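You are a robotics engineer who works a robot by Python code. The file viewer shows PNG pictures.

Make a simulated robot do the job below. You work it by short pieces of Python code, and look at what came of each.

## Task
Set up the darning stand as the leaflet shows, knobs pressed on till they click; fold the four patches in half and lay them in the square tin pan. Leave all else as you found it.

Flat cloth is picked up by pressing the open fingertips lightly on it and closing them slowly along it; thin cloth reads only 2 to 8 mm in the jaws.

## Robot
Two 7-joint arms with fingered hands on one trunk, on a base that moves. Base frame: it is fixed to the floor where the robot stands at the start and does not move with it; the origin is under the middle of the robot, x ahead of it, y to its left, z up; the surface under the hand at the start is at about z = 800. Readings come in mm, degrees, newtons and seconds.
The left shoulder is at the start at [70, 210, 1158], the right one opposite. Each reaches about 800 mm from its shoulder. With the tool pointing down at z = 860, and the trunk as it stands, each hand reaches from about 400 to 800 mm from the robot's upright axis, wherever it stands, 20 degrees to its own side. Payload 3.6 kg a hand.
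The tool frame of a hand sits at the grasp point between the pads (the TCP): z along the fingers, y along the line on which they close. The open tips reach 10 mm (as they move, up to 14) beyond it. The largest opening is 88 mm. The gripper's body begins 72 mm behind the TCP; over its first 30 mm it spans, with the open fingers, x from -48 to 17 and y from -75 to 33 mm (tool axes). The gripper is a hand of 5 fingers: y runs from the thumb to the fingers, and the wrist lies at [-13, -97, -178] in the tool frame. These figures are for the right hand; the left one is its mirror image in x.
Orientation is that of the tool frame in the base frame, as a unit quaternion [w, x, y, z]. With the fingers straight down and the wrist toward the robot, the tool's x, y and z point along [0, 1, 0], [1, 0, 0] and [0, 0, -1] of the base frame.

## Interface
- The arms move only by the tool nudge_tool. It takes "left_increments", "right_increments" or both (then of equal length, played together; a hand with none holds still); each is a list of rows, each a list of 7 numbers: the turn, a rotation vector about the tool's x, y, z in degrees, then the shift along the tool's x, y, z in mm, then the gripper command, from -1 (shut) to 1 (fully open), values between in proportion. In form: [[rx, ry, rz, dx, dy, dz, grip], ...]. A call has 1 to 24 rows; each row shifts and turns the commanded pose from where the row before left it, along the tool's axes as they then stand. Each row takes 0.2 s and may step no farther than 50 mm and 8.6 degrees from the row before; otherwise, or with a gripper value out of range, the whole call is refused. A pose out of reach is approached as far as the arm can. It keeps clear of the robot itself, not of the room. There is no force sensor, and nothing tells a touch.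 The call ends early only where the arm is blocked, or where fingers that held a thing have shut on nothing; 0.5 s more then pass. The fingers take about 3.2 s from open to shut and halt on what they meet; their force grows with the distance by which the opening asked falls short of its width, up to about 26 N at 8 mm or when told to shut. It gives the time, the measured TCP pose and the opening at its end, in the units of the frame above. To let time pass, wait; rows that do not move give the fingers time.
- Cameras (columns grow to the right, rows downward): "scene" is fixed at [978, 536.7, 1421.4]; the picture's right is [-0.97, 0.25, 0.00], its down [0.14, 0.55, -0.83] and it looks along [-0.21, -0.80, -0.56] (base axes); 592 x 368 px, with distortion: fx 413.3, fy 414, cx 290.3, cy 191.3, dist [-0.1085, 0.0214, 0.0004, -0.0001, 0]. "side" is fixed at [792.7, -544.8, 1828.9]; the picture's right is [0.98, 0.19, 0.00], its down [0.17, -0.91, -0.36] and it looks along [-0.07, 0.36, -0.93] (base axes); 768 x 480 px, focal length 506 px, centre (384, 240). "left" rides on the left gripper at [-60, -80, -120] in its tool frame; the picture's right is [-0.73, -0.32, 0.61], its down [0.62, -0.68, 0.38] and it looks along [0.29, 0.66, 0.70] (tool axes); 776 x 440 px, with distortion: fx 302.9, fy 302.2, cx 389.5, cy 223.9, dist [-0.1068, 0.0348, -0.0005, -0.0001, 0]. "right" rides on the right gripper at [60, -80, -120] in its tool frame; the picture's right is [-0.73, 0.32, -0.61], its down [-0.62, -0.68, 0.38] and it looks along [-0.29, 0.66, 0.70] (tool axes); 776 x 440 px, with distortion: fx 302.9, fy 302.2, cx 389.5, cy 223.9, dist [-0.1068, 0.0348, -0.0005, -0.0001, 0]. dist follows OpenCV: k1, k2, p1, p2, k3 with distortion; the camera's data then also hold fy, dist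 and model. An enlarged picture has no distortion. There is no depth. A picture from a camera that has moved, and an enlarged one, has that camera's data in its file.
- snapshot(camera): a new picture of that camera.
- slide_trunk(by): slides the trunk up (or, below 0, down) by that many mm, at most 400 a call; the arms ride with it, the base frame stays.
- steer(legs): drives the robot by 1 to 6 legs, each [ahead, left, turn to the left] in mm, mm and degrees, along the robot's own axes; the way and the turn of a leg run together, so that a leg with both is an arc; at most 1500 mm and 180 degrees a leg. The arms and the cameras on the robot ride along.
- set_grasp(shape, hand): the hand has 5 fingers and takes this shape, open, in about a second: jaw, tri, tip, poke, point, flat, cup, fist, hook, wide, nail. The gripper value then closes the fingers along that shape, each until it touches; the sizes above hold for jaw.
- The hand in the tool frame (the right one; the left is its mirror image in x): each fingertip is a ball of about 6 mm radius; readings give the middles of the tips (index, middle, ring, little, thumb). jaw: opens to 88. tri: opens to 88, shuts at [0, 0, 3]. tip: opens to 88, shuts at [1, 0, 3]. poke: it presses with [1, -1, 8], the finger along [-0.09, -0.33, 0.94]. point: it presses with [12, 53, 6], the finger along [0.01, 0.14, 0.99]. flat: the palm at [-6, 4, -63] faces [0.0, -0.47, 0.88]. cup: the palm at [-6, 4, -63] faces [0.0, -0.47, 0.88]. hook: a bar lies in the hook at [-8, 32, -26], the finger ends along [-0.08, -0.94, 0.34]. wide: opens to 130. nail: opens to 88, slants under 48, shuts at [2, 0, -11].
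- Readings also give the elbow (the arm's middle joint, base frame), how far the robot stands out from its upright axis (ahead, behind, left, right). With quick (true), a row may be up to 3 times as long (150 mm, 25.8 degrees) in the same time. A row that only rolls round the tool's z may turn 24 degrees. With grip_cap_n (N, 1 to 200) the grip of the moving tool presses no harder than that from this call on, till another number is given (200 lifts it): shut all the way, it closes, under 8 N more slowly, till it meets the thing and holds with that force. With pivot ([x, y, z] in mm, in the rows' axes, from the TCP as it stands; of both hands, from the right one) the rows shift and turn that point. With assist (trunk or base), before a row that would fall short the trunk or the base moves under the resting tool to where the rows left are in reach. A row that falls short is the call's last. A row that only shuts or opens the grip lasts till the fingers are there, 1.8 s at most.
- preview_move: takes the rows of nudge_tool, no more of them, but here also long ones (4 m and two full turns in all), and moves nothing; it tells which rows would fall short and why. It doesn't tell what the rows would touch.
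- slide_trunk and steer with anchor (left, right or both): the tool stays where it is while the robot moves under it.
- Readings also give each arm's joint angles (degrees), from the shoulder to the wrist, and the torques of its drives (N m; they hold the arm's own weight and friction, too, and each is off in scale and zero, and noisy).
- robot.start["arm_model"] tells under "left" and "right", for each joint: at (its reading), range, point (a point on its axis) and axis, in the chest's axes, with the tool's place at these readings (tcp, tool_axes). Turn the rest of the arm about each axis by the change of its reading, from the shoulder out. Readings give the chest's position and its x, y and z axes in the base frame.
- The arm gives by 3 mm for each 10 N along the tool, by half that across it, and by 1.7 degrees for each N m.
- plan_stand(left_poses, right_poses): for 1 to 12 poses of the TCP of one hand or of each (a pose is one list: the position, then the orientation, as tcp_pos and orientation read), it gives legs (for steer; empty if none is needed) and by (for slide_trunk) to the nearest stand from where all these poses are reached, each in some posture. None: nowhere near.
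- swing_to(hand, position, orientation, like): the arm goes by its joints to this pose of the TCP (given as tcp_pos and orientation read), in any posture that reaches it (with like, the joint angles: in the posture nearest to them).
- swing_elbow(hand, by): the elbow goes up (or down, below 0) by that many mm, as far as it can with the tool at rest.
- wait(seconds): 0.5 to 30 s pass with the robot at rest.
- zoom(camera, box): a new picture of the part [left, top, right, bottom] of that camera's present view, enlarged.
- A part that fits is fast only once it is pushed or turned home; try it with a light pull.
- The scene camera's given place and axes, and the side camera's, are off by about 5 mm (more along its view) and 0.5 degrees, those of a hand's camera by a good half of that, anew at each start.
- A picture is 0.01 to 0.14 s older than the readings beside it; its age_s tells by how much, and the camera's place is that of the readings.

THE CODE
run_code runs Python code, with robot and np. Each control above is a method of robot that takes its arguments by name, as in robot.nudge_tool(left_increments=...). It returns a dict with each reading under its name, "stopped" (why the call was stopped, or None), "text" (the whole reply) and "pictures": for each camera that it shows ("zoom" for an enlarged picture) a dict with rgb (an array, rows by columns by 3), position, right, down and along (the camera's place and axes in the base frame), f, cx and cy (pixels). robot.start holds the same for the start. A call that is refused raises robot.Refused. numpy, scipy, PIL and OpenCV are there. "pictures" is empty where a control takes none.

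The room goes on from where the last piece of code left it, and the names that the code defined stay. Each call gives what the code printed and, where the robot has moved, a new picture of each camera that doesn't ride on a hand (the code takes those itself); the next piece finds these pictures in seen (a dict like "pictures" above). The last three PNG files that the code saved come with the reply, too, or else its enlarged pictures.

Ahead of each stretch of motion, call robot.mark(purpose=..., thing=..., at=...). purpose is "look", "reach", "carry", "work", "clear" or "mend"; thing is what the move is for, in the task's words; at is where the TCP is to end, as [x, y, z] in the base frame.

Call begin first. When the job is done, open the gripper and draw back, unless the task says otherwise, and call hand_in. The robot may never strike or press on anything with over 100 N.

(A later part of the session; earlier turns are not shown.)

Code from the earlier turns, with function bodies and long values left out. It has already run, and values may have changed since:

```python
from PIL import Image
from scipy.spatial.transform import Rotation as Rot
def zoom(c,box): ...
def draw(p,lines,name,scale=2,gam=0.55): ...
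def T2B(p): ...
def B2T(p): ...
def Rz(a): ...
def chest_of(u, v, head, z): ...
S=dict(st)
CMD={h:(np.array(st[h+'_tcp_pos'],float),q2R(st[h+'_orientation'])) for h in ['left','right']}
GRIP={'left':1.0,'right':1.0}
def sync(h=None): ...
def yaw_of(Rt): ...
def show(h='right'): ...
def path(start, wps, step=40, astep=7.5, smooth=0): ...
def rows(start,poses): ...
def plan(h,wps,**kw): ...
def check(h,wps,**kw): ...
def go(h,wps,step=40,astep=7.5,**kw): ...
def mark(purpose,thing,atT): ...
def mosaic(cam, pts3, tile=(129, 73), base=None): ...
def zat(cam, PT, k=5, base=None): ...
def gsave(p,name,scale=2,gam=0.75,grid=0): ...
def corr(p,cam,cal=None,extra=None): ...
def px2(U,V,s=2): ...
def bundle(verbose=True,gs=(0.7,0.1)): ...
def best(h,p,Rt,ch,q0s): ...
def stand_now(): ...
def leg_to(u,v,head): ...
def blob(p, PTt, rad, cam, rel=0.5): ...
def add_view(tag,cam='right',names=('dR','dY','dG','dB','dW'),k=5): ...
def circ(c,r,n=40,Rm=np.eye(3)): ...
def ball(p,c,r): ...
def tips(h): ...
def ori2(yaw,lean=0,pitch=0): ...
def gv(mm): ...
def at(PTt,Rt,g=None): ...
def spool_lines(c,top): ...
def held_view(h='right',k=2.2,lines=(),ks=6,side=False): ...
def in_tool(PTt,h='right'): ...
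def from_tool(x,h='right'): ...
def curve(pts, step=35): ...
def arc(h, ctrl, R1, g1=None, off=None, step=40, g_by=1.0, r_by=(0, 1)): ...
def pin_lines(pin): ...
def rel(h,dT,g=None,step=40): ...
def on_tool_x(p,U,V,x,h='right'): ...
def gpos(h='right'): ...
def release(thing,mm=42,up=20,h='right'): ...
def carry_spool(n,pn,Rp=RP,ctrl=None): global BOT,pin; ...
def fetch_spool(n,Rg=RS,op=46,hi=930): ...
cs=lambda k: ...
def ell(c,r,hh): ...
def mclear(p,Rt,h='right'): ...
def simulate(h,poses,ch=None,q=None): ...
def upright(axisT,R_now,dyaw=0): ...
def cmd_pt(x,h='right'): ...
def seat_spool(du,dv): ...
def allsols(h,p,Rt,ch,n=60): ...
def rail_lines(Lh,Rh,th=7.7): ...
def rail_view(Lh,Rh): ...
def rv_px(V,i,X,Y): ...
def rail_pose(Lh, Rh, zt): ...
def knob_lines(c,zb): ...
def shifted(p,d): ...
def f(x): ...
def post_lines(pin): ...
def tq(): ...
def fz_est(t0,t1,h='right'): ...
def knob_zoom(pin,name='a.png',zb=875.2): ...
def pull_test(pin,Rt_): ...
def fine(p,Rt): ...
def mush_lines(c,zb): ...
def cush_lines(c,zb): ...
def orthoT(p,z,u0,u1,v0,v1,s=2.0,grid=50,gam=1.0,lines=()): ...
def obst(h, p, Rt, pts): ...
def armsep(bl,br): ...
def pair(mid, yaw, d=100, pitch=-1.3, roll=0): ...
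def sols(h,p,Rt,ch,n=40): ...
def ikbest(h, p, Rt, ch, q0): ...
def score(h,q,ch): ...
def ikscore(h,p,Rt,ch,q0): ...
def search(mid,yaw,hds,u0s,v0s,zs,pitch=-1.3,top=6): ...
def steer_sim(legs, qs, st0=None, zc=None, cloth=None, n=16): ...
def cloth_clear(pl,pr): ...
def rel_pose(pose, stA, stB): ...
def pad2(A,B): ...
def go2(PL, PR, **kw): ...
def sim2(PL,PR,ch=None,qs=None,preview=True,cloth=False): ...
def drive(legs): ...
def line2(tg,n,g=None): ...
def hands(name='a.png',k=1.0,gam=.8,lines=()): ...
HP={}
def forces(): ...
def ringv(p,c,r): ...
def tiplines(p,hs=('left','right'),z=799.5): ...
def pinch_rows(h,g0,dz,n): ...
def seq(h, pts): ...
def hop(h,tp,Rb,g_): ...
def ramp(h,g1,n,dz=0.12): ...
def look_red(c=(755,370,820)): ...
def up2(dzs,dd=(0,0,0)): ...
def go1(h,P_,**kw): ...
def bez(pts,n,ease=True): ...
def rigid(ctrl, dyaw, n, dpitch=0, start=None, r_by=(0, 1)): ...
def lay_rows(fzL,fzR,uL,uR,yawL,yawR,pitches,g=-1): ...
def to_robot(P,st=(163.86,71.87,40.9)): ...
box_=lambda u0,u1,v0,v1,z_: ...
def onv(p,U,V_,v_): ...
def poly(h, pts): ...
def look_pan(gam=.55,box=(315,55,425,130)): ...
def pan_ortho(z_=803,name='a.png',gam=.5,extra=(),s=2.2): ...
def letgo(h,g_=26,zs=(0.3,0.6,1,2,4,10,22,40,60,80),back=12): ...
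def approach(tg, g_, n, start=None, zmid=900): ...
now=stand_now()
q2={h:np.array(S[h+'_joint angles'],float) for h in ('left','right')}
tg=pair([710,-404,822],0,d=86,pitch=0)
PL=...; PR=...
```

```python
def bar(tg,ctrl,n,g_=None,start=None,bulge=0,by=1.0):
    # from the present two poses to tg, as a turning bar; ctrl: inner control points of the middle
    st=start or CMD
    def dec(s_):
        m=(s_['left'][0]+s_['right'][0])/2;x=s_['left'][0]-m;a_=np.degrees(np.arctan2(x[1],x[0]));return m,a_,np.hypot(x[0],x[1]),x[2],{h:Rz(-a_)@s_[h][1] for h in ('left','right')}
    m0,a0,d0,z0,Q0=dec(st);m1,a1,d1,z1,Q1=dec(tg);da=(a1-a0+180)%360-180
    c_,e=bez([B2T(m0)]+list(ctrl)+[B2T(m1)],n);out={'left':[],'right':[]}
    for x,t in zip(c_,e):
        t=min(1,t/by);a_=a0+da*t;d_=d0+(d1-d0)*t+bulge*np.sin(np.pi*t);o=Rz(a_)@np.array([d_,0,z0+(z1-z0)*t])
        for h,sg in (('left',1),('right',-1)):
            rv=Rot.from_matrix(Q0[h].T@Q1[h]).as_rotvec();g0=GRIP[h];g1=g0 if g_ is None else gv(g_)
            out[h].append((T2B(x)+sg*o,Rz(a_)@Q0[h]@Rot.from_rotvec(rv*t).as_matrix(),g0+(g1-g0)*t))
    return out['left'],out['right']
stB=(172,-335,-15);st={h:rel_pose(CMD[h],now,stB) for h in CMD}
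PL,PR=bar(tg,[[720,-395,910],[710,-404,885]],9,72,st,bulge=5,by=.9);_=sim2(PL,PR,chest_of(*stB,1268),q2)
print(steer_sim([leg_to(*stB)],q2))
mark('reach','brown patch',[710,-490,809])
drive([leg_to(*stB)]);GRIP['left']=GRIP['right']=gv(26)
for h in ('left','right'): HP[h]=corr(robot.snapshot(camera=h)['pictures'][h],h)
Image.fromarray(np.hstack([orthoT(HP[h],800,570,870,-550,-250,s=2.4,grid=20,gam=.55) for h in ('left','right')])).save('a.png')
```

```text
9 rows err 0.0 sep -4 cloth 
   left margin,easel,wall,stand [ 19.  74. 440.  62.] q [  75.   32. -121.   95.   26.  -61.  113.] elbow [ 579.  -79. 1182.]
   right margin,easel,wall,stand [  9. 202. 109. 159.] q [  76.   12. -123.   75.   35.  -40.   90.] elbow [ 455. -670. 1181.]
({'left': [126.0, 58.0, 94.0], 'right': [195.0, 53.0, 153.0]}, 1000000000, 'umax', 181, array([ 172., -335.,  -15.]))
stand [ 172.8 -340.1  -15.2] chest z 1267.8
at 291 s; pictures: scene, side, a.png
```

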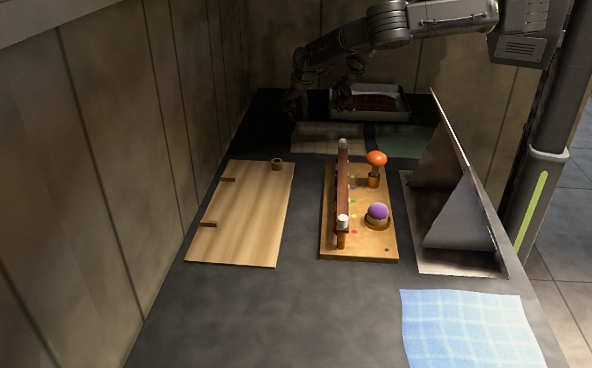

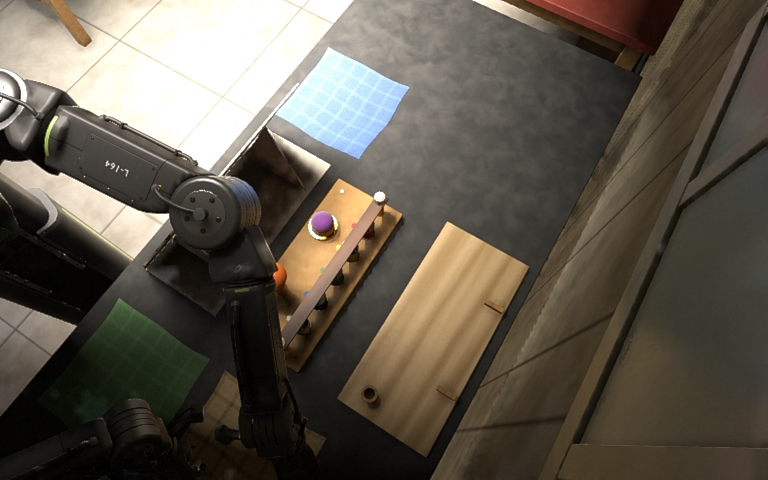

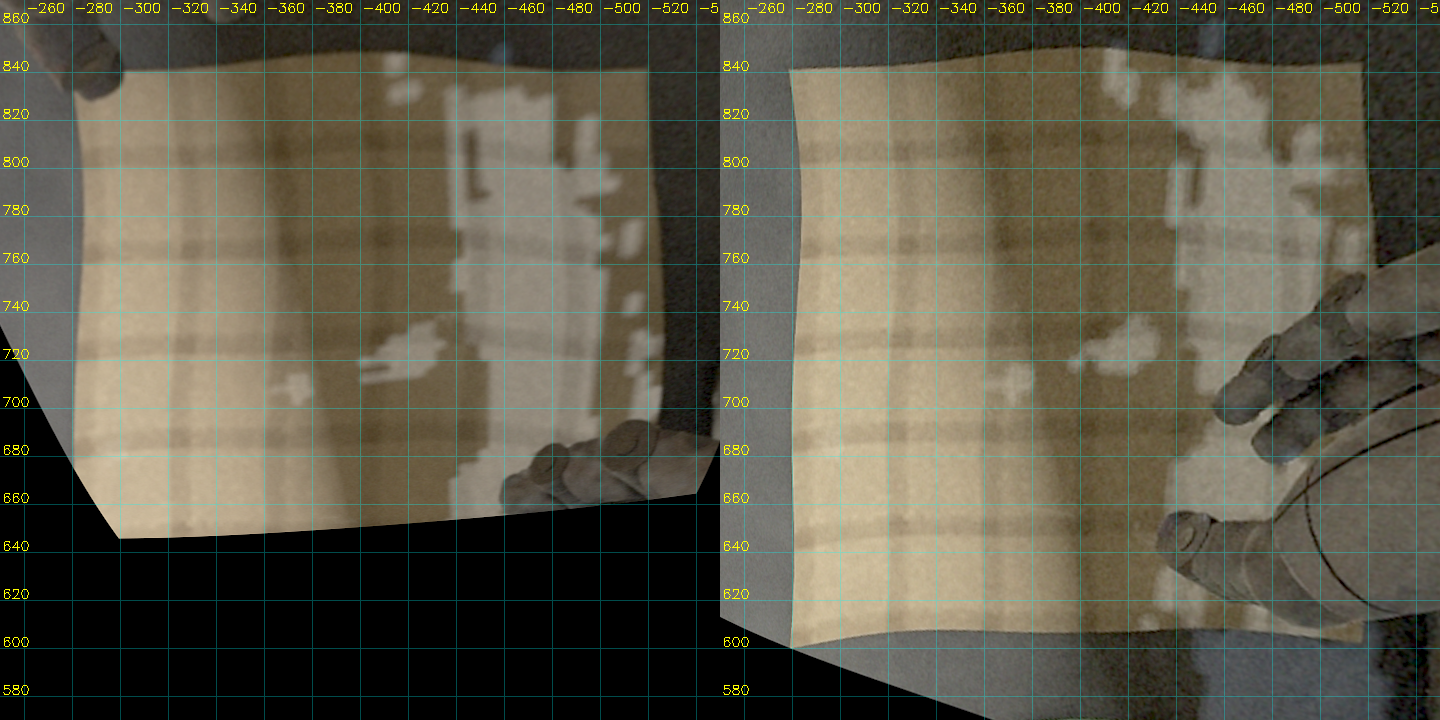

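```python
tg=pair([712,-403.5,818],0,d=86,pitch=0)
PL,PR=bar(tg,[[722,-395,910],[712,-403.5,885]],9,72,bulge=5,by=.9)
def down(P_,zs): 
    p0,Ra,g_=P_[-1];return P_+[(np.array([p0[0],p0[1],z_]),Ra,g_) for z_ in zs]
PL=down(PL,[812.5,809]);PR=down(PR,[812.5,809])
_=sim2(PL,PR)
r=go2(PL,PR,grip_cap_n=8)
print(S['left_fingertips'],S['right_fingertips'])
hands('a.png',k=1.6,gam=.6)
```

```text
11 rows err 0.0 sep -4 cloth 
   left margin,easel,wall,stand [ 19.  76. 440.  60.] q [  73.   31. -121.   93.   25.  -60.  114.] elbow [ 583.  -81. 1173.]
   right margin,easel,wall,stand [  9. 203. 109. 160.] q [  75.   11. -123.   73.   34.  -38.   90.] elbow [ 457. -664. 1172.]
every row is in reach
left fingertips at the last pose, as now bent (base frame): [[567.0, -564.0, 806.0], [572.0, -550.0, 805.0], [554.0, -528.0, 855.0], [556.0, -519.0, 861.0], [533.0, -543.0, 807.0]]
right fingertips at the last pose, as now bent (base frame): [[512.0, -710.0, 806.0], [507.0, -724.0, 806.0], [479.0, -728.0, 856.0], [474.0, -737.0, 861.0], [473.0, -704.0, 806.0]]
left t 294.2 tcpT [ 711.3 -318.1  810.4] err [-0.7 -0.6  1.4] rot [ 0.  -0.2  0.1] gap 72.7 q [  72.   32. -119.   94.   24.  -61.  113.] elbT [ 578.3  -77.7 1171. ]
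right t 294.2 tcpT [ 711.8 -490.1  810.4] err [-0.2 -0.6  1.4] rot [-0.1 -0.1  0.1] gap 72.7 q [  73.   13. -120.   73.   32.  -40.   87.] elbT [ 449.6 -671.1 1164. ]
[[-7.6, 41.9, 4.3], [7.1, 42.7, 4.9], [21.0, -5.7, -46.3], [30.4, -6.6, -52.3], [0.1, -43.3, 3.0]] [[7.9, 41.9, 3.3], [-6.5, 42.0, 3.0], [-21.1, -5.9, -47.4], [-31.1, -6.6, -51.6], [-0.2, -43.2, 2.8]]
at 294 s; pictures: scene, side, a.png
```

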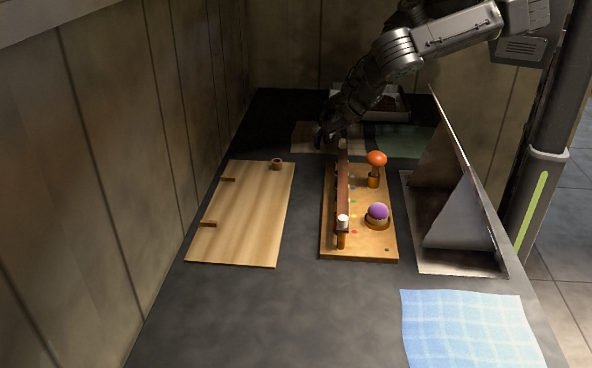

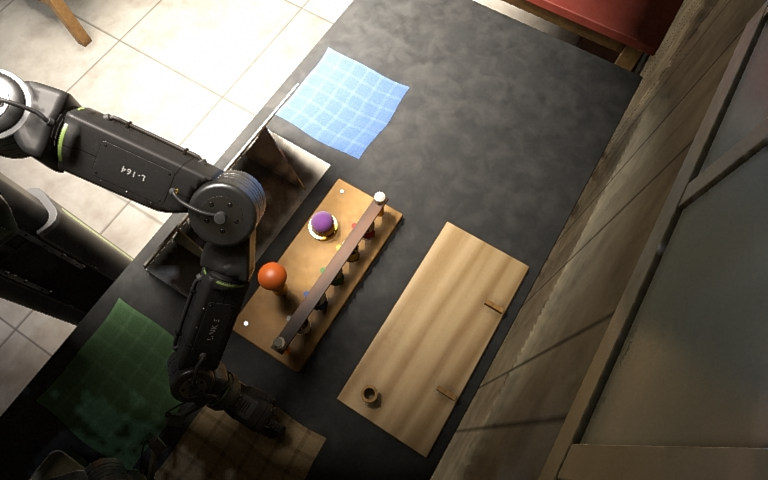

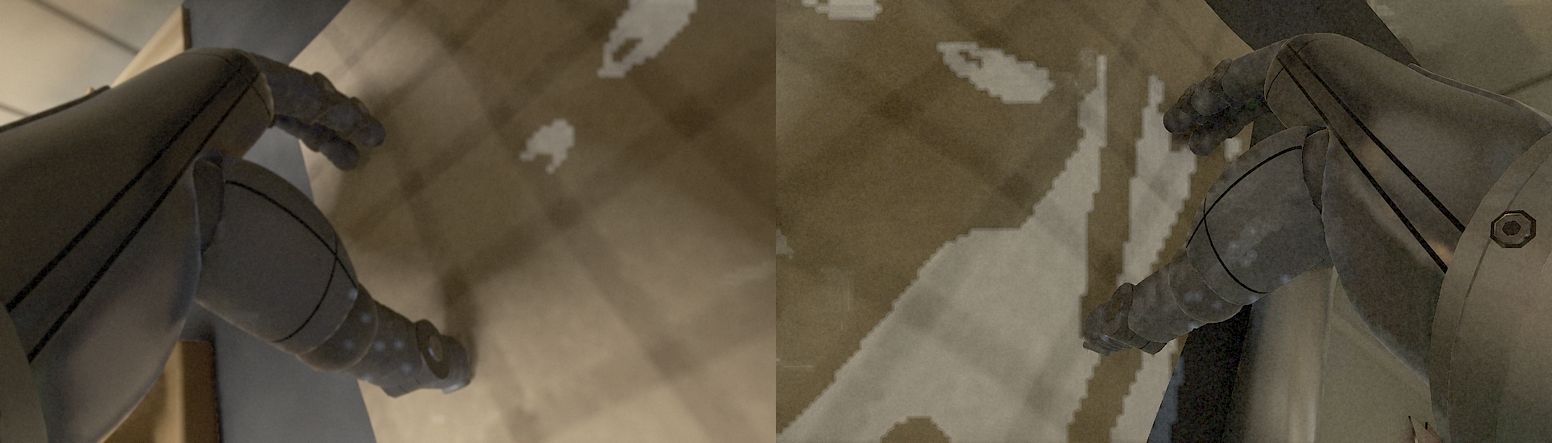

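```python
mark('work','brown patch',[712,-490,809])
PL=ramp('left',0,20);PR=ramp('right',0,20);PL.append(PL[-1]);PR.append(PR[-1])
r=go2(PL,PR,grip_cap_n=8)
print(S['left_fingertips'],S['right_fingertips'])
hands('a.png',k=1,gam=.6)
zz=corr(zoom('side',[160,360,350,480]),'side');draw(zz,[],'b.png',scale=1.5,gam=.5)
```

```text
STOPPED: stopped in row 12 (right hand): the held thing left the tool; the commanded pose is now the measured one
t: 301.9
left_tcp_pos: [551.6, -549.6, 810.5]
left_orientation: [0.0, 0.823, 0.569, 0.0]
left_finger_gap: 25.9
left_shape: tri
left_fingertips: [[-6.7, 19.9, 3.8], [6.9, 20.4, 2.4], [20.0, -5.7, -47.5], [30.5, -7.2, -53.6], [-0.1, -20.2, 2.2]]
left_joint angles: [71.9, 32.4, -119.4, 94.0, 24.1, -61.0, 113.0]
left_joint torques: [10.06, 2.03, 6.64, 0.5, 0.03, 0.06, -0.29]
left_elbow: [513.0, -278.0, 1171.0]
right_tcp_pos: [491.0, -710.6, 810.4]
right_orientation: [0.001, 0.823, 0.569, -0.001]
right_finger_gap: 27.7
right_shape: tri
right_fingertips: [[6.8, 20.2, 3.4], [-6.7, 19.7, 3.7], [-21.1, -5.9, -47.4], [-30.0, -6.9, -53.0], [-0.8, -20.2, 1.6]]
right_joint angles: [72.7, 12.6, -119.5, 73.4, 32.7, -40.3, 86.9]
right_joint torques: [12.37, -0.99, 4.39, -0.73, -0.1, 0.15, -0.01]
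right_elbow: [182.0, -787.0, 1165.0]
left joints allow a turn about the tool's z of: [150.0, -110.0]
right joints allow a turn about the tool's z of: [80.0, -30.0]
trunk travel left (down, up): [-805.0, 135.0]
robot x, y, heading: [40.8, -379.3, -36.0]
stands out: [620.0, 270.0, 430.0, 330.0]
chest position: [44.9, -373.6, 1268.8]
chest axes: [[0.808, -0.5892, -0.0023], [0.5892, 0.808, -0.0004], [0.0021, -0.001, 1.0]]
stopped in row 12 (right hand): the held thing left the tool; the commanded pose is now the measured one
left t 301.9 tcpT [ 710.8 -317.9  810.5] err [-1.2 -0.4  1.5] rot [ 0.  -0.   0.1] gap 25.9 q [  72.   32. -119.   94.   24.  -61.  113.] elbT [ 578.3  -77.7 1171. ]
right t 301.9 tcpT [ 711.3 -489.9  810.4] err [-0.7 -0.4  1.4] rot [-0.2 -0.   0.1] gap 27.7 q [  73.   13. -120.   73.   33.  -40.   87.] elbT [ 449.6 -671.1 1165. ]
[[-6.7, 19.9, 3.8], [6.9, 20.4, 2.4], [20.0, -5.7, -47.5], [30.5, -7.2, -53.6], [-0.1, -20.2, 2.2]] [[6.8, 20.2, 3.4], [-6.7, 19.7, 3.7], [-21.1, -5.9, -47.4], [-30.0, -6.9, -53.0], [-0.8, -20.2, 1.6]]
at 302 s; pictures: scene, side, a.png, b.png
```

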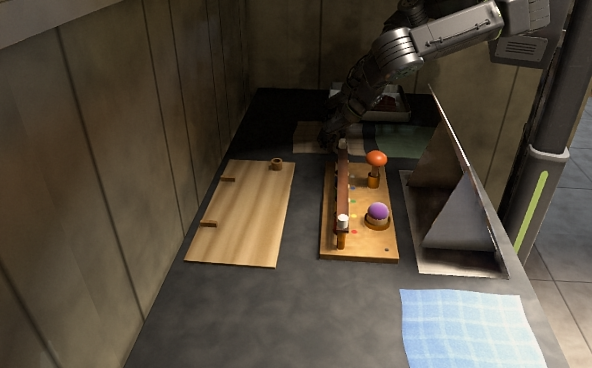

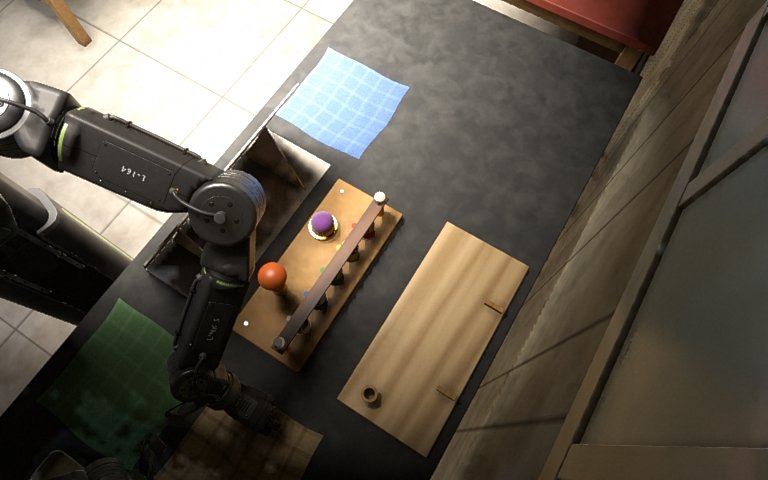

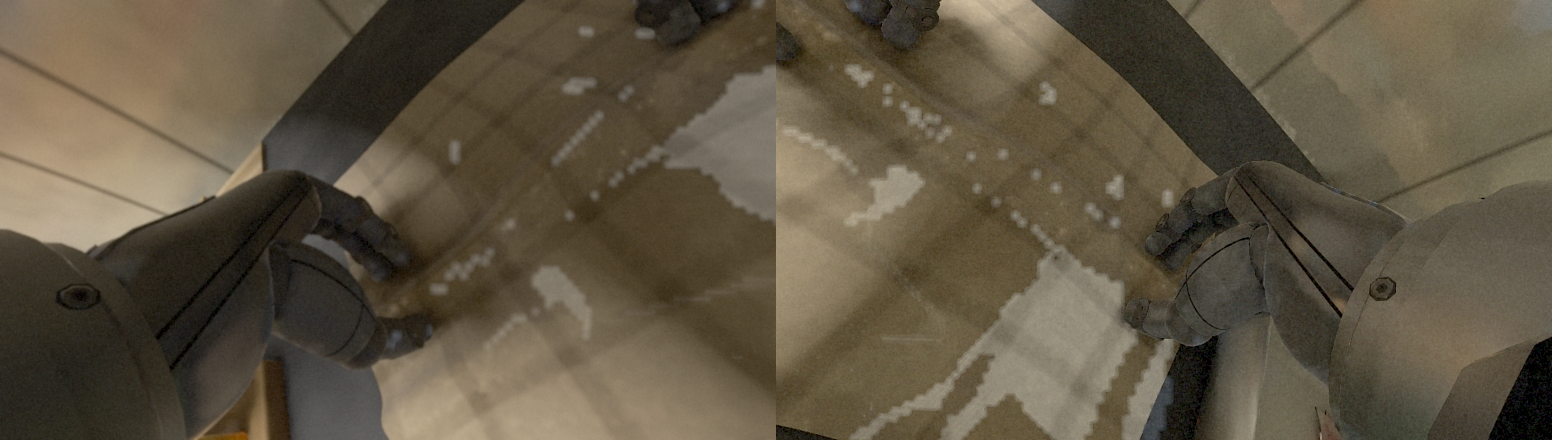

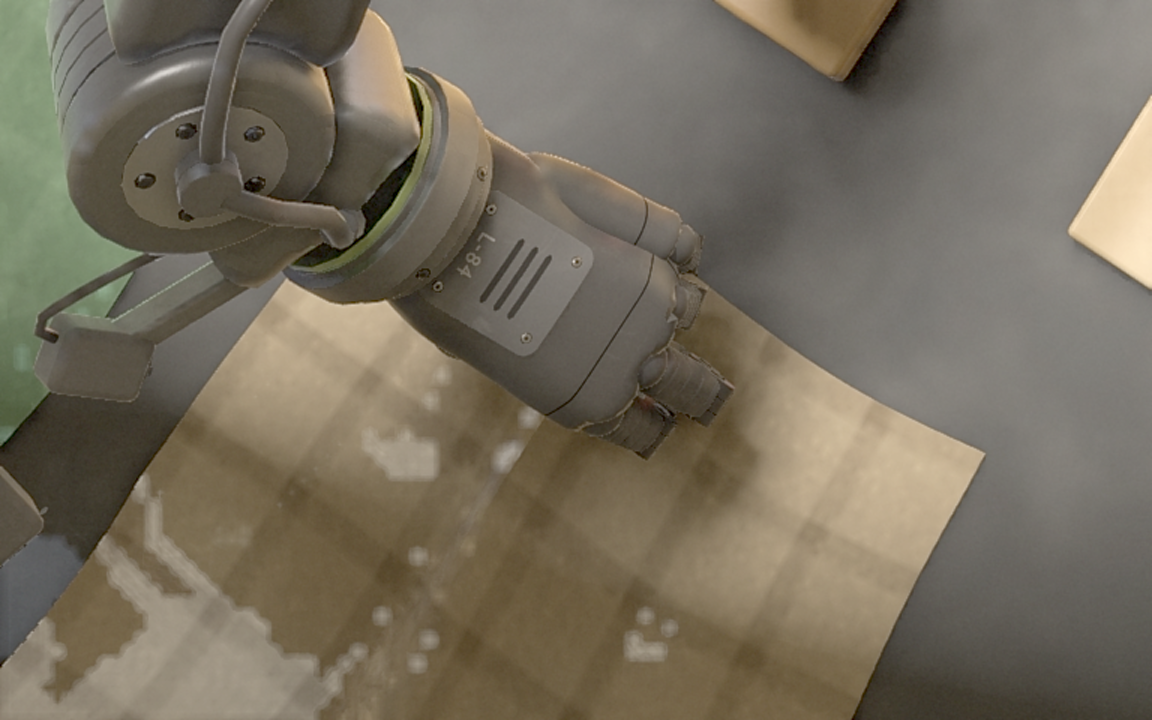

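```python
def stretch(im):
    a_=im.astype(float);lo,hi=np.percentile(a_[a_.sum(2)>0],[1,99]);return np.clip((a_-lo)/(hi-lo)*255,0,255).astype(np.uint8)
zz=corr(zoom('side',[130,350,350,480]),'side');z4=corr(zoom('scene',[280,105,390,170]),'scene')
ims=[orthoT(p_,800,570,870,-550,-250,s=2.2,grid=20,gam=.55) for p_ in (HP['left'],HP['right'],zz,z4)]
Image.fromarray(np.vstack([np.hstack(ims[:2]),np.hstack(ims[2:])])).save('a.png')
draw(z4,[],'b.png',scale=2,gam=.5)
```

```text
at 302 s; pictures: a.png, b.png
```

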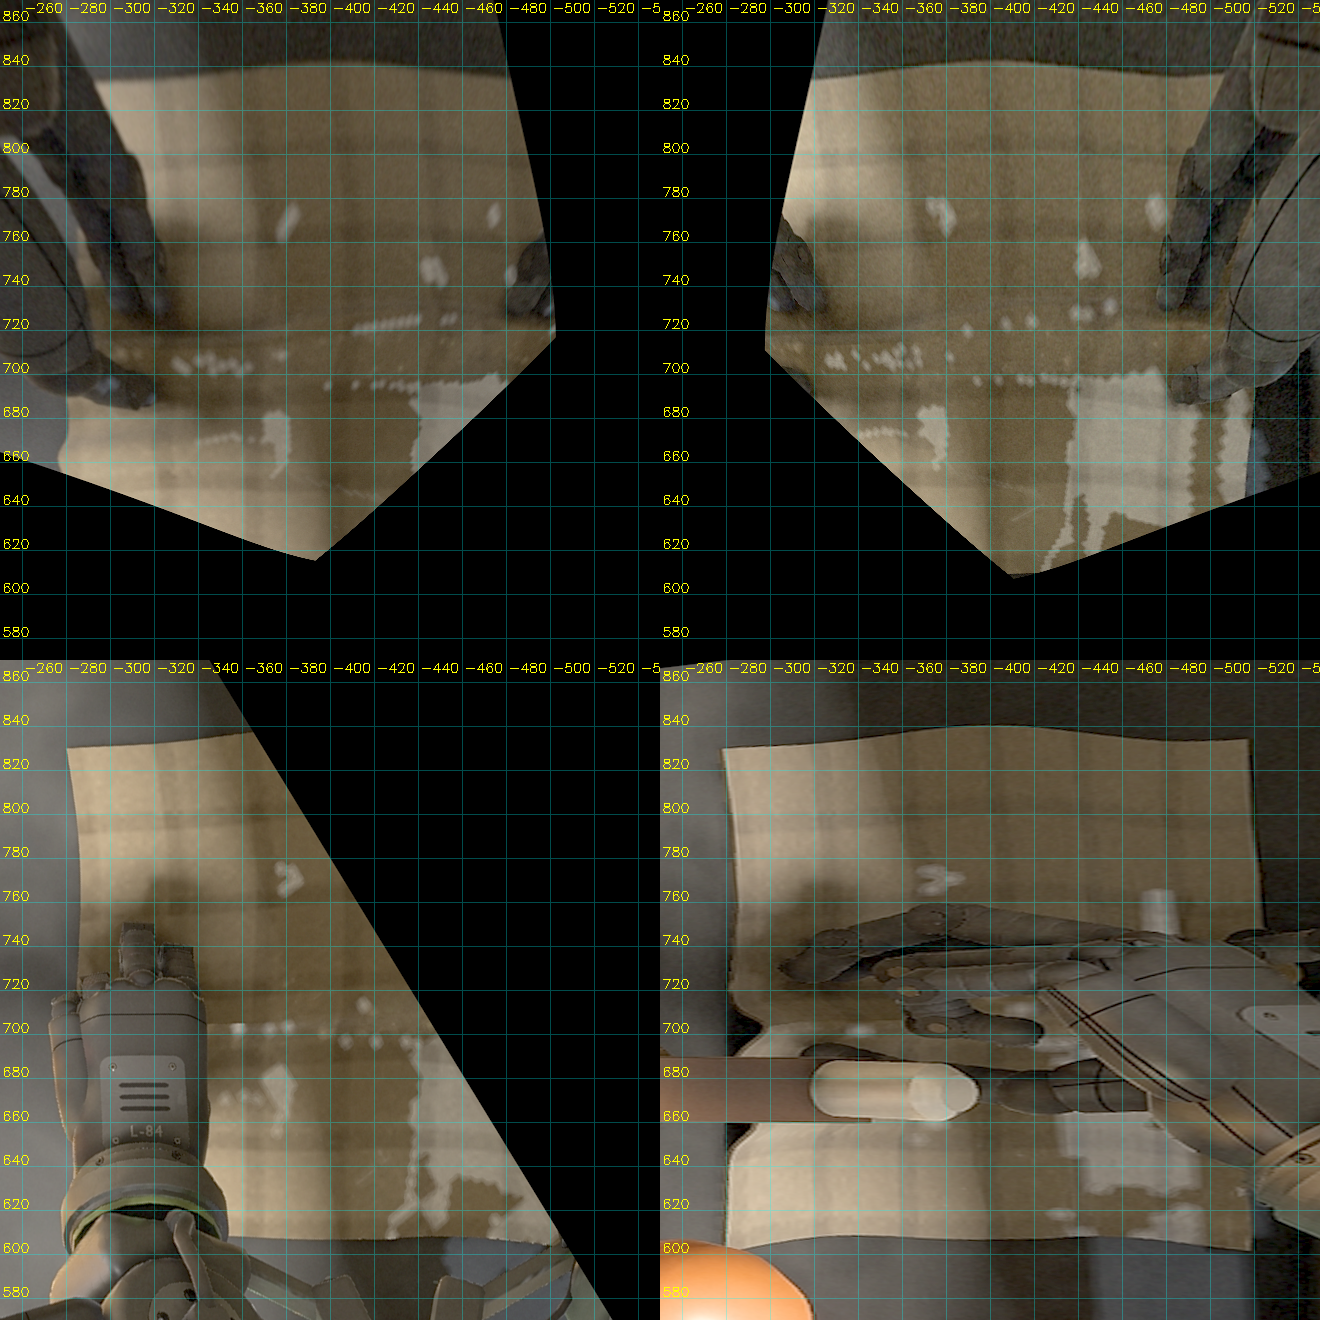

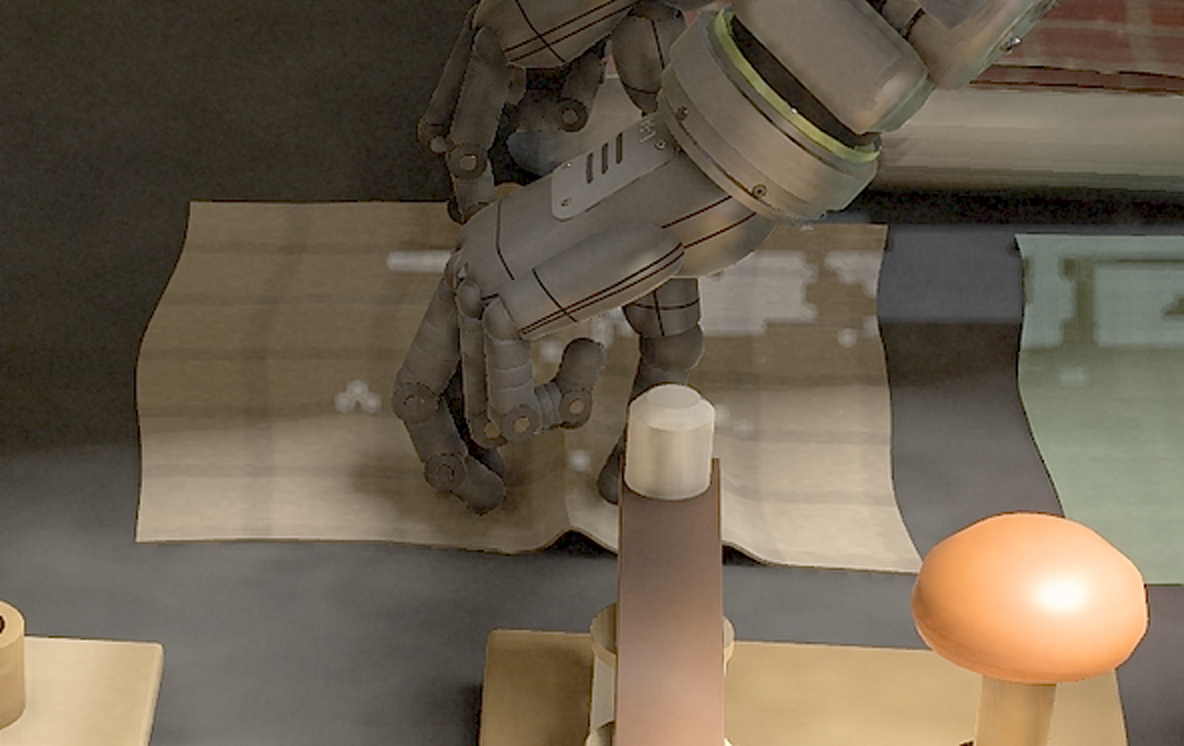

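```python
sync();GRIP['left']=GRIP['right']=gv(27)
mark('mend','brown patch',[711,-489.5,807.3])
tg=pair([710.5,-403.5,818],0,d=86,pitch=0)
def reopen(h,zp_=807.3,g_=70):
    b_=B2T(tg[h][0]);return seq(h,[([b_[0],b_[1],816],28,1),([b_[0],b_[1],822],g_-20,4),([b_[0],b_[1],817],g_,4),([b_[0],b_[1],813],g_,1),([b_[0],b_[1],zp_],g_,2)])
go2(reopen('left'),reopen('right'),grip_cap_n=10)
print(S['left_fingertips'],S['right_fingertips'])
z4=corr(zoom('scene',[280,105,390,170]),'scene');draw(z4,[],'a.png',scale=1.5,gam=.5)
def shut2(g_,hold=0,**kw):
    return go2(*[[(*CMD[h],gv(g_) if g_>0 else -1)]*(1+hold) for h in ('left','right')],**kw)
shut2(36)
print(S['left_fingertips'],S['right_fingertips'])
z4=corr(zoom('scene',[280,105,390,170]),'scene');draw(z4,[],'b.png',scale=1.5,gam=.5)
hands('c.png',k=1,gam=.6)
```

```text
left t 304.9 tcpT [ 711.1 -317.7  809.7] err [ 0.6 -0.2  2.4] rot [-0.  -0.4  0.1] gap 71.3 q [  71.   32. -119.   94.   24.  -61.  113.] elbT [ 577.   -77.1 1168. ]
right t 304.9 tcpT [ 711.  -489.6  809.8] err [ 0.5 -0.1  2.5] rot [-0.1 -0.3  0.1] gap 70.2 q [  72.   13. -119.   73.   32.  -41.   87.] elbT [ 447.7 -671.8 1162. ]
[[-8.4, 40.3, 3.8], [7.7, 40.9, 3.1], [20.2, -6.3, -46.8], [30.6, -6.6, -51.9], [0.8, -42.3, 3.2]] [[7.1, 40.9, 4.2], [-6.9, 40.7, 2.8], [-21.1, -5.9, -45.2], [-30.6, -6.9, -52.5], [-0.6, -42.2, 2.2]]
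STOPPED: stopped in row 1 (right hand): the held thing left the tool; the commanded pose is now the measured one
t: 307.1
left_tcp_pos: [553.2, -550.2, 809.9]
left_orientation: [0.001, 0.823, 0.569, 0.001]
left_finger_gap: 22.3
left_shape: tri
left_fingertips: [[-7.4, 11.6, 3.1], [6.7, 20.4, 2.5], [20.7, -3.6, -52.8], [31.0, -6.3, -57.5], [-1.1, -14.9, 2.3]]
left_joint angles: [71.4, 32.6, -118.7, 93.9, 23.8, -61.2, 112.4]
left_joint torques: [9.67, 2.95, 6.22, 1.37, 0.15, 0.04, -0.32]
left_elbow: [512.0, -277.0, 1169.0]
right_tcp_pos: [492.7, -710.8, 810.6]
right_orientation: [0.001, 0.823, 0.569, 0.001]
right_finger_gap: 37.4
right_shape: tri
right_fingertips: [[7.4, 22.6, 3.0], [-7.0, 25.5, 3.4], [-21.6, -5.8, -47.0], [-30.6, -6.9, -52.5], [0.5, -27.4, 2.0]]
right_joint angles: [72.2, 12.9, -118.6, 73.5, 32.1, -40.6, 86.6]
right_joint torques: [12.49, -0.22, 4.86, 0.37, -0.17, 0.08, 0.03]
right_elbow: [180.0, -787.0, 1162.0]
left joints allow a turn about the tool's z of: [150.0, -110.0]
right joints allow a turn about the tool's z of: [80.0, -30.0]
trunk travel left (down, up): [-805.0, 135.0]
robot x, y, heading: [40.8, -379.3, -36.0]
stands out: [620.0, 270.0, 430.0, 330.0]
chest position: [45.9, -374.2, 1268.6]
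chest axes: [[0.808, -0.5892, -0.0033], [0.5892, 0.808, -0.0005], [0.003, -0.0015, 1.0]]
stopped in row 1 (right hand): the held thing left the tool; the commanded pose is now the measured one
left t 307.1 tcpT [ 712.5 -317.9  809.9] err [ 2.  -0.4  2.6] rot [ 0.  -0.2  0.1] gap 22.3 q [  71.   33. -119.   94.   24.  -61.  112.] elbT [ 577.   -77.1 1169. ]
right t 307.1 tcpT [ 713.  -489.5  810.6] err [ 2.5 -0.   3.3] rot [ 0.  -0.2  0.1] gap 37.4 q [  72.   13. -119.   74.   32.  -41.   87.] elbT [ 447.7 -671.8 1162. ]
[[-7.4, 11.6, 3.1], [6.7, 20.4, 2.5], [20.7, -3.6, -52.8], [31.0, -6.3, -57.5], [-1.1, -14.9, 2.3]] [[7.4, 22.6, 3.0], [-7.0, 25.5, 3.4], [-21.6, -5.8, -47.0], [-30.6, -6.9, -52.5], [0.5, -27.4, 2.0]]
at 307 s; pictures: scene, side, a.png, b.png, c.png
```

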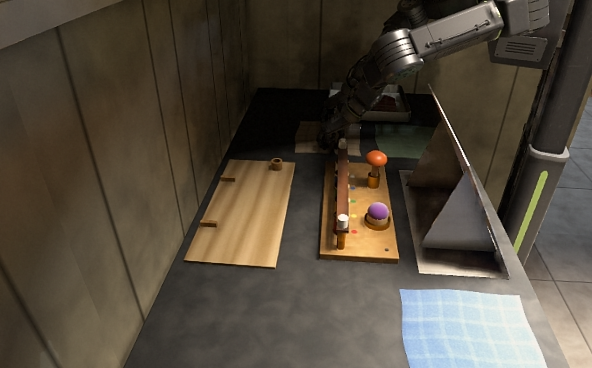

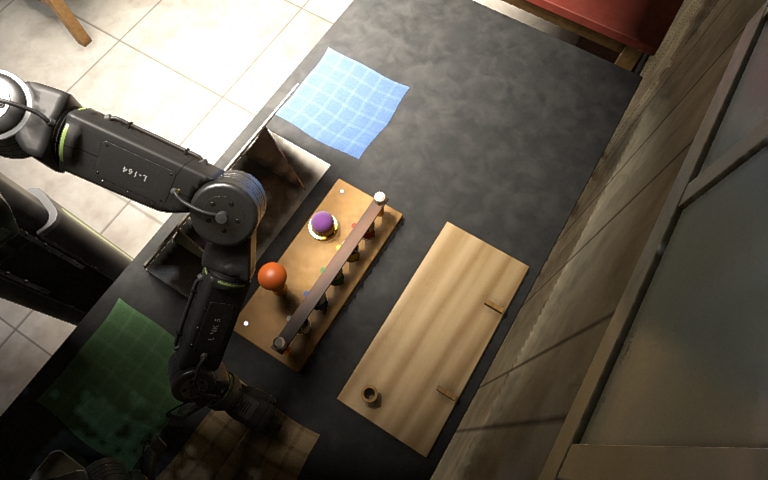

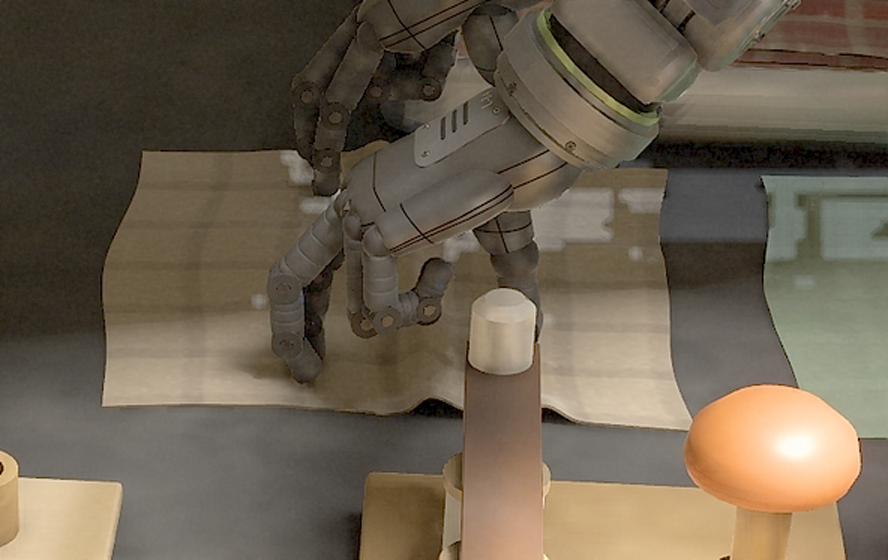

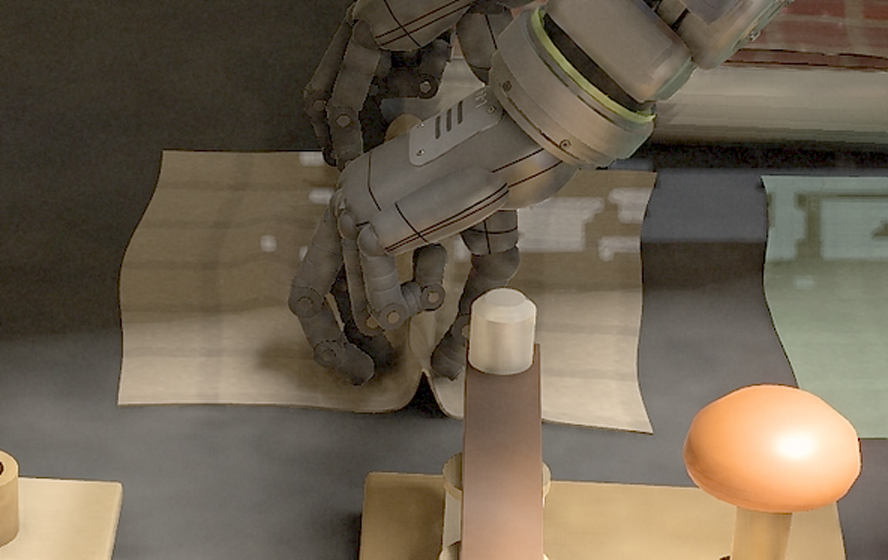

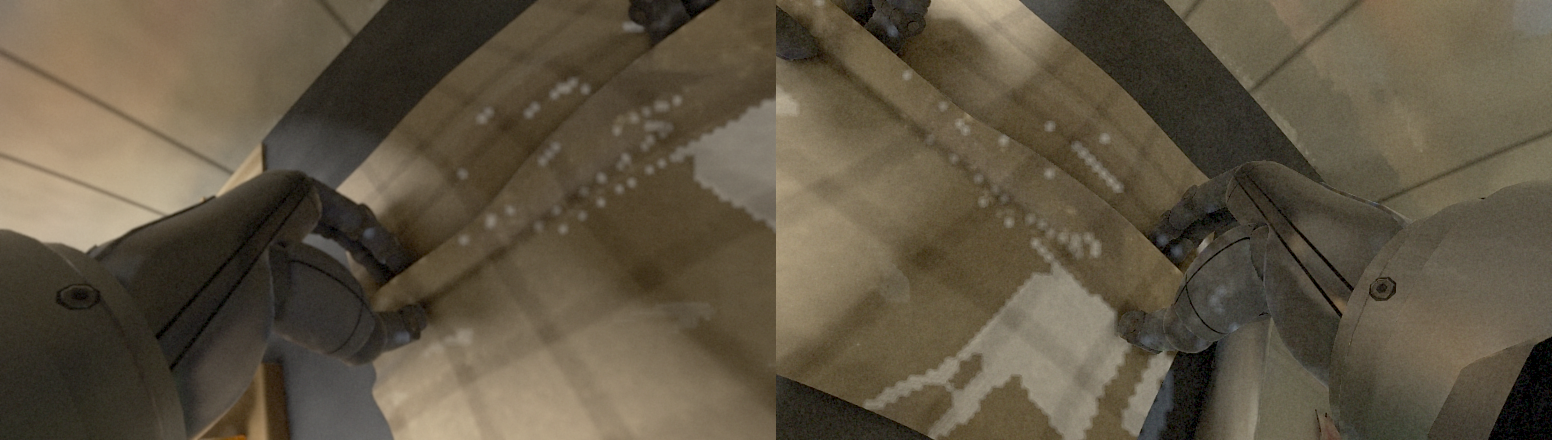

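```python
sync();GRIP['left']=gv(22);GRIP['right']=gv(37)
mark('work','brown patch',[712,-489.5,809])
PL=[(CMD['left'][0]+[0,0,-1.2],CMD['left'][1],GRIP['left']),(CMD['left'][0]+[0,0,-1.2],CMD['left'][1],-1)]
PR=[(CMD['right'][0]+T2B([-1,0,-1.8]),CMD['right'][1],GRIP['right']),(CMD['right'][0]+T2B([-1,0,-1.8]),CMD['right'][1],-1)]
import contextlib,io
_go2=go2
def go2(PL,PR,**kw):
    b_=io.StringIO()
    with contextlib.redirect_stdout(b_): r=_go2(PL,PR,**kw)
    print('\n'.join(l for l in b_.getvalue().split('\n') if l.startswith(('STOPPED','left t ','right t '))))
    if r.get('stopped'): sync()
    return r
r=go2(PL,PR,grip_cap_n=8)
print(S['left_fingertips'],S['right_fingertips'])
z4=corr(zoom('scene',[280,105,390,170]),'scene');draw(z4,[],'b.png',scale=1.5,gam=.5)
hands('c.png',k=1.5,gam=.6)
```

```text
left t 310.1 tcpT [ 711.8 -317.9  810.3] err [-0.8  0.   1.6] rot [-0.1  0.1  0.1] gap 0.0 q [  71.   33. -119.   94.   24.  -61.  112.] elbT [ 577.   -77.1 1169. ]
right t 310.1 tcpT [ 711.4 -488.9  810.4] err [-0.6  0.6  1.6] rot [-0.1 -0.2 -0. ] gap 7.6 q [  72.   13. -119.   73.   32.  -41.   87.] elbT [ 447.7 -671.8 1162. ]
[[-8.8, 3.1, 3.9], [6.6, 11.9, 2.8], [21.4, -5.2, -54.6], [30.8, -5.7, -58.2], [2.5, -3.6, 2.8]] [[7.2, 12.2, 2.1], [-8.3, 0.8, 3.2], [-21.4, -6.2, -51.5], [-30.0, -6.7, -57.2], [0.2, -9.0, 1.2]]
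at 310 s; pictures: scene, side, b.png, c.png
```

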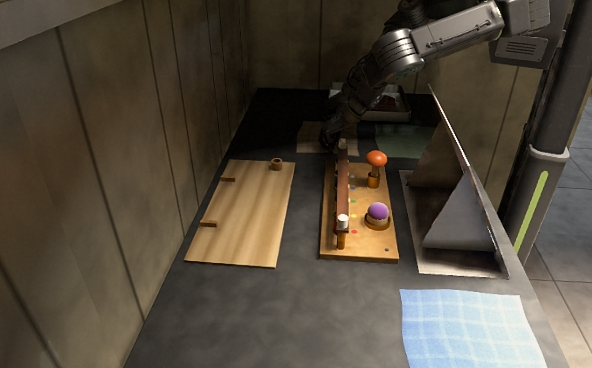

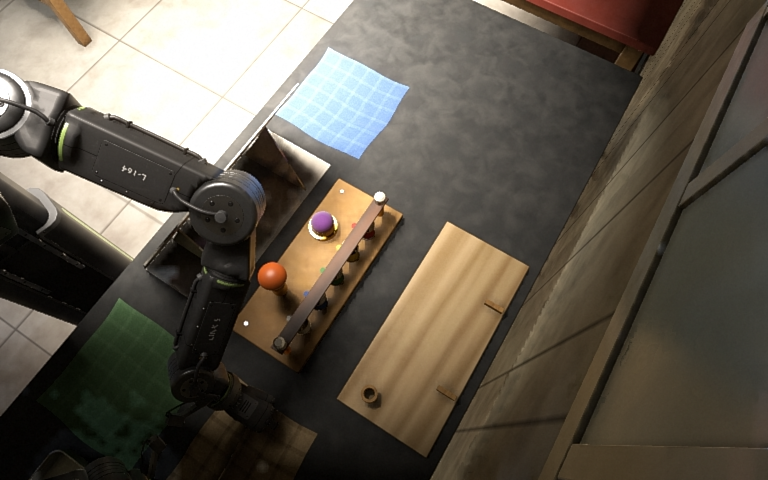

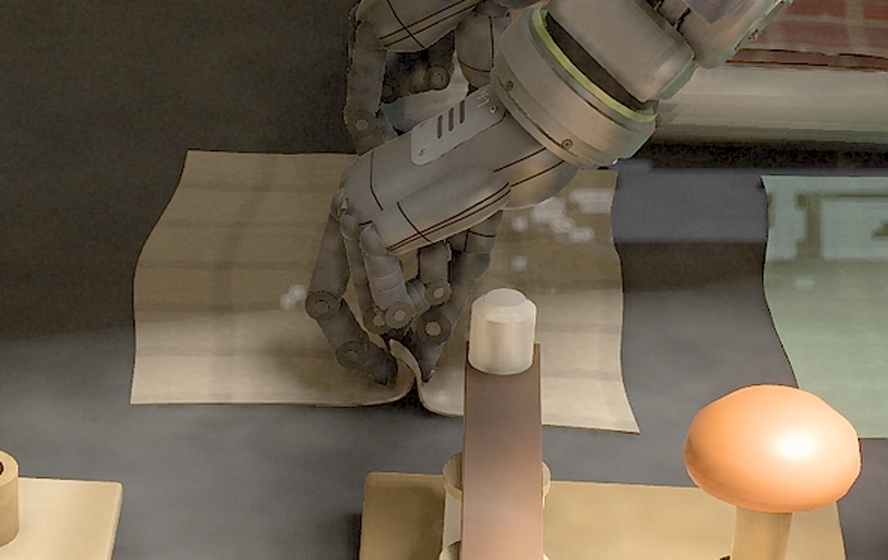

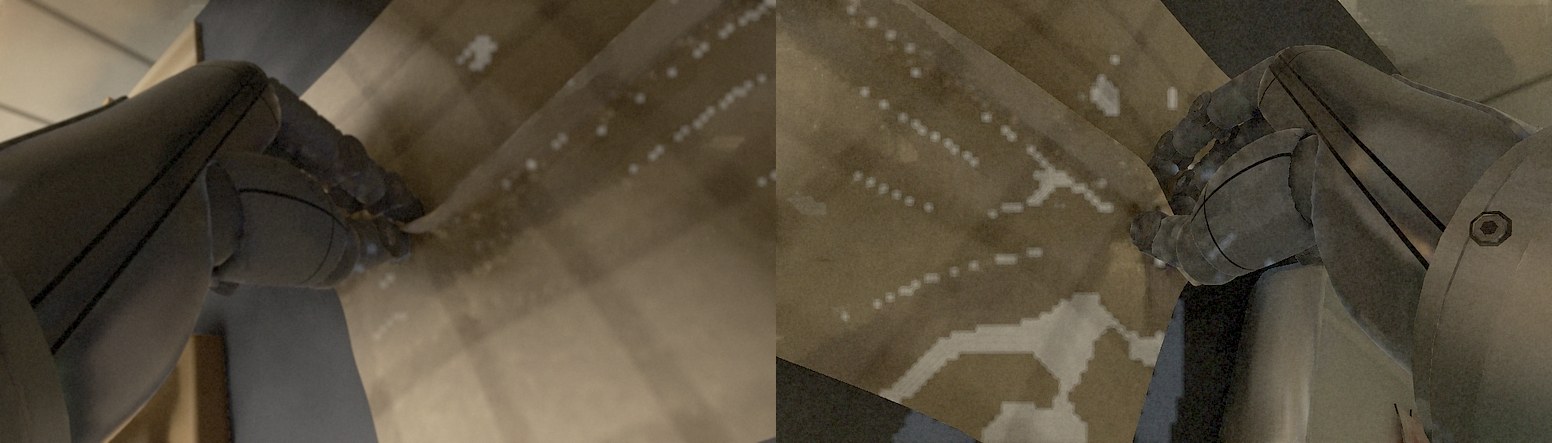

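```python
r=go2(*up2([1.5,3,6,11,18,28,40]),grip_cap_n=8)
print(S['left_fingertips'],S['right_fingertips'])
z4=corr(zoom('scene',[280,95,390,165]),'scene');draw(z4,[],'b.png',scale=1.5,gam=.5)
hands('c.png',k=1.5,gam=.6)
```

```text
left t 312.2 tcpT [ 711.6 -317.8  847.7] err [-0.9  0.1 -1. ] rot [-0.   0.2 -0. ] gap 0.0 q [  75.   36. -117.  100.   27.  -65.  110.] elbT [ 579.3  -63.4 1188. ]
right t 312.2 tcpT [ 711.4 -489.8  848.3] err [-0.6 -0.3 -0.5] rot [0. 0. 0.] gap 2.9 q [  76.   16. -117.   81.   35.  -45.   85.] elbT [ 448.4 -687.6 1185. ]
[[-8.8, 3.1, 3.9], [7.8, 9.9, 2.6], [20.6, -3.7, -55.4], [30.9, -5.4, -58.5], [2.5, -3.6, 2.8]] [[6.6, 9.3, 1.0], [-6.1, 1.1, 4.2], [-22.8, -4.2, -55.1], [-31.1, -4.5, -59.3], [1.6, -8.2, 2.9]]
at 312 s; pictures: scene, side, b.png, c.png
```

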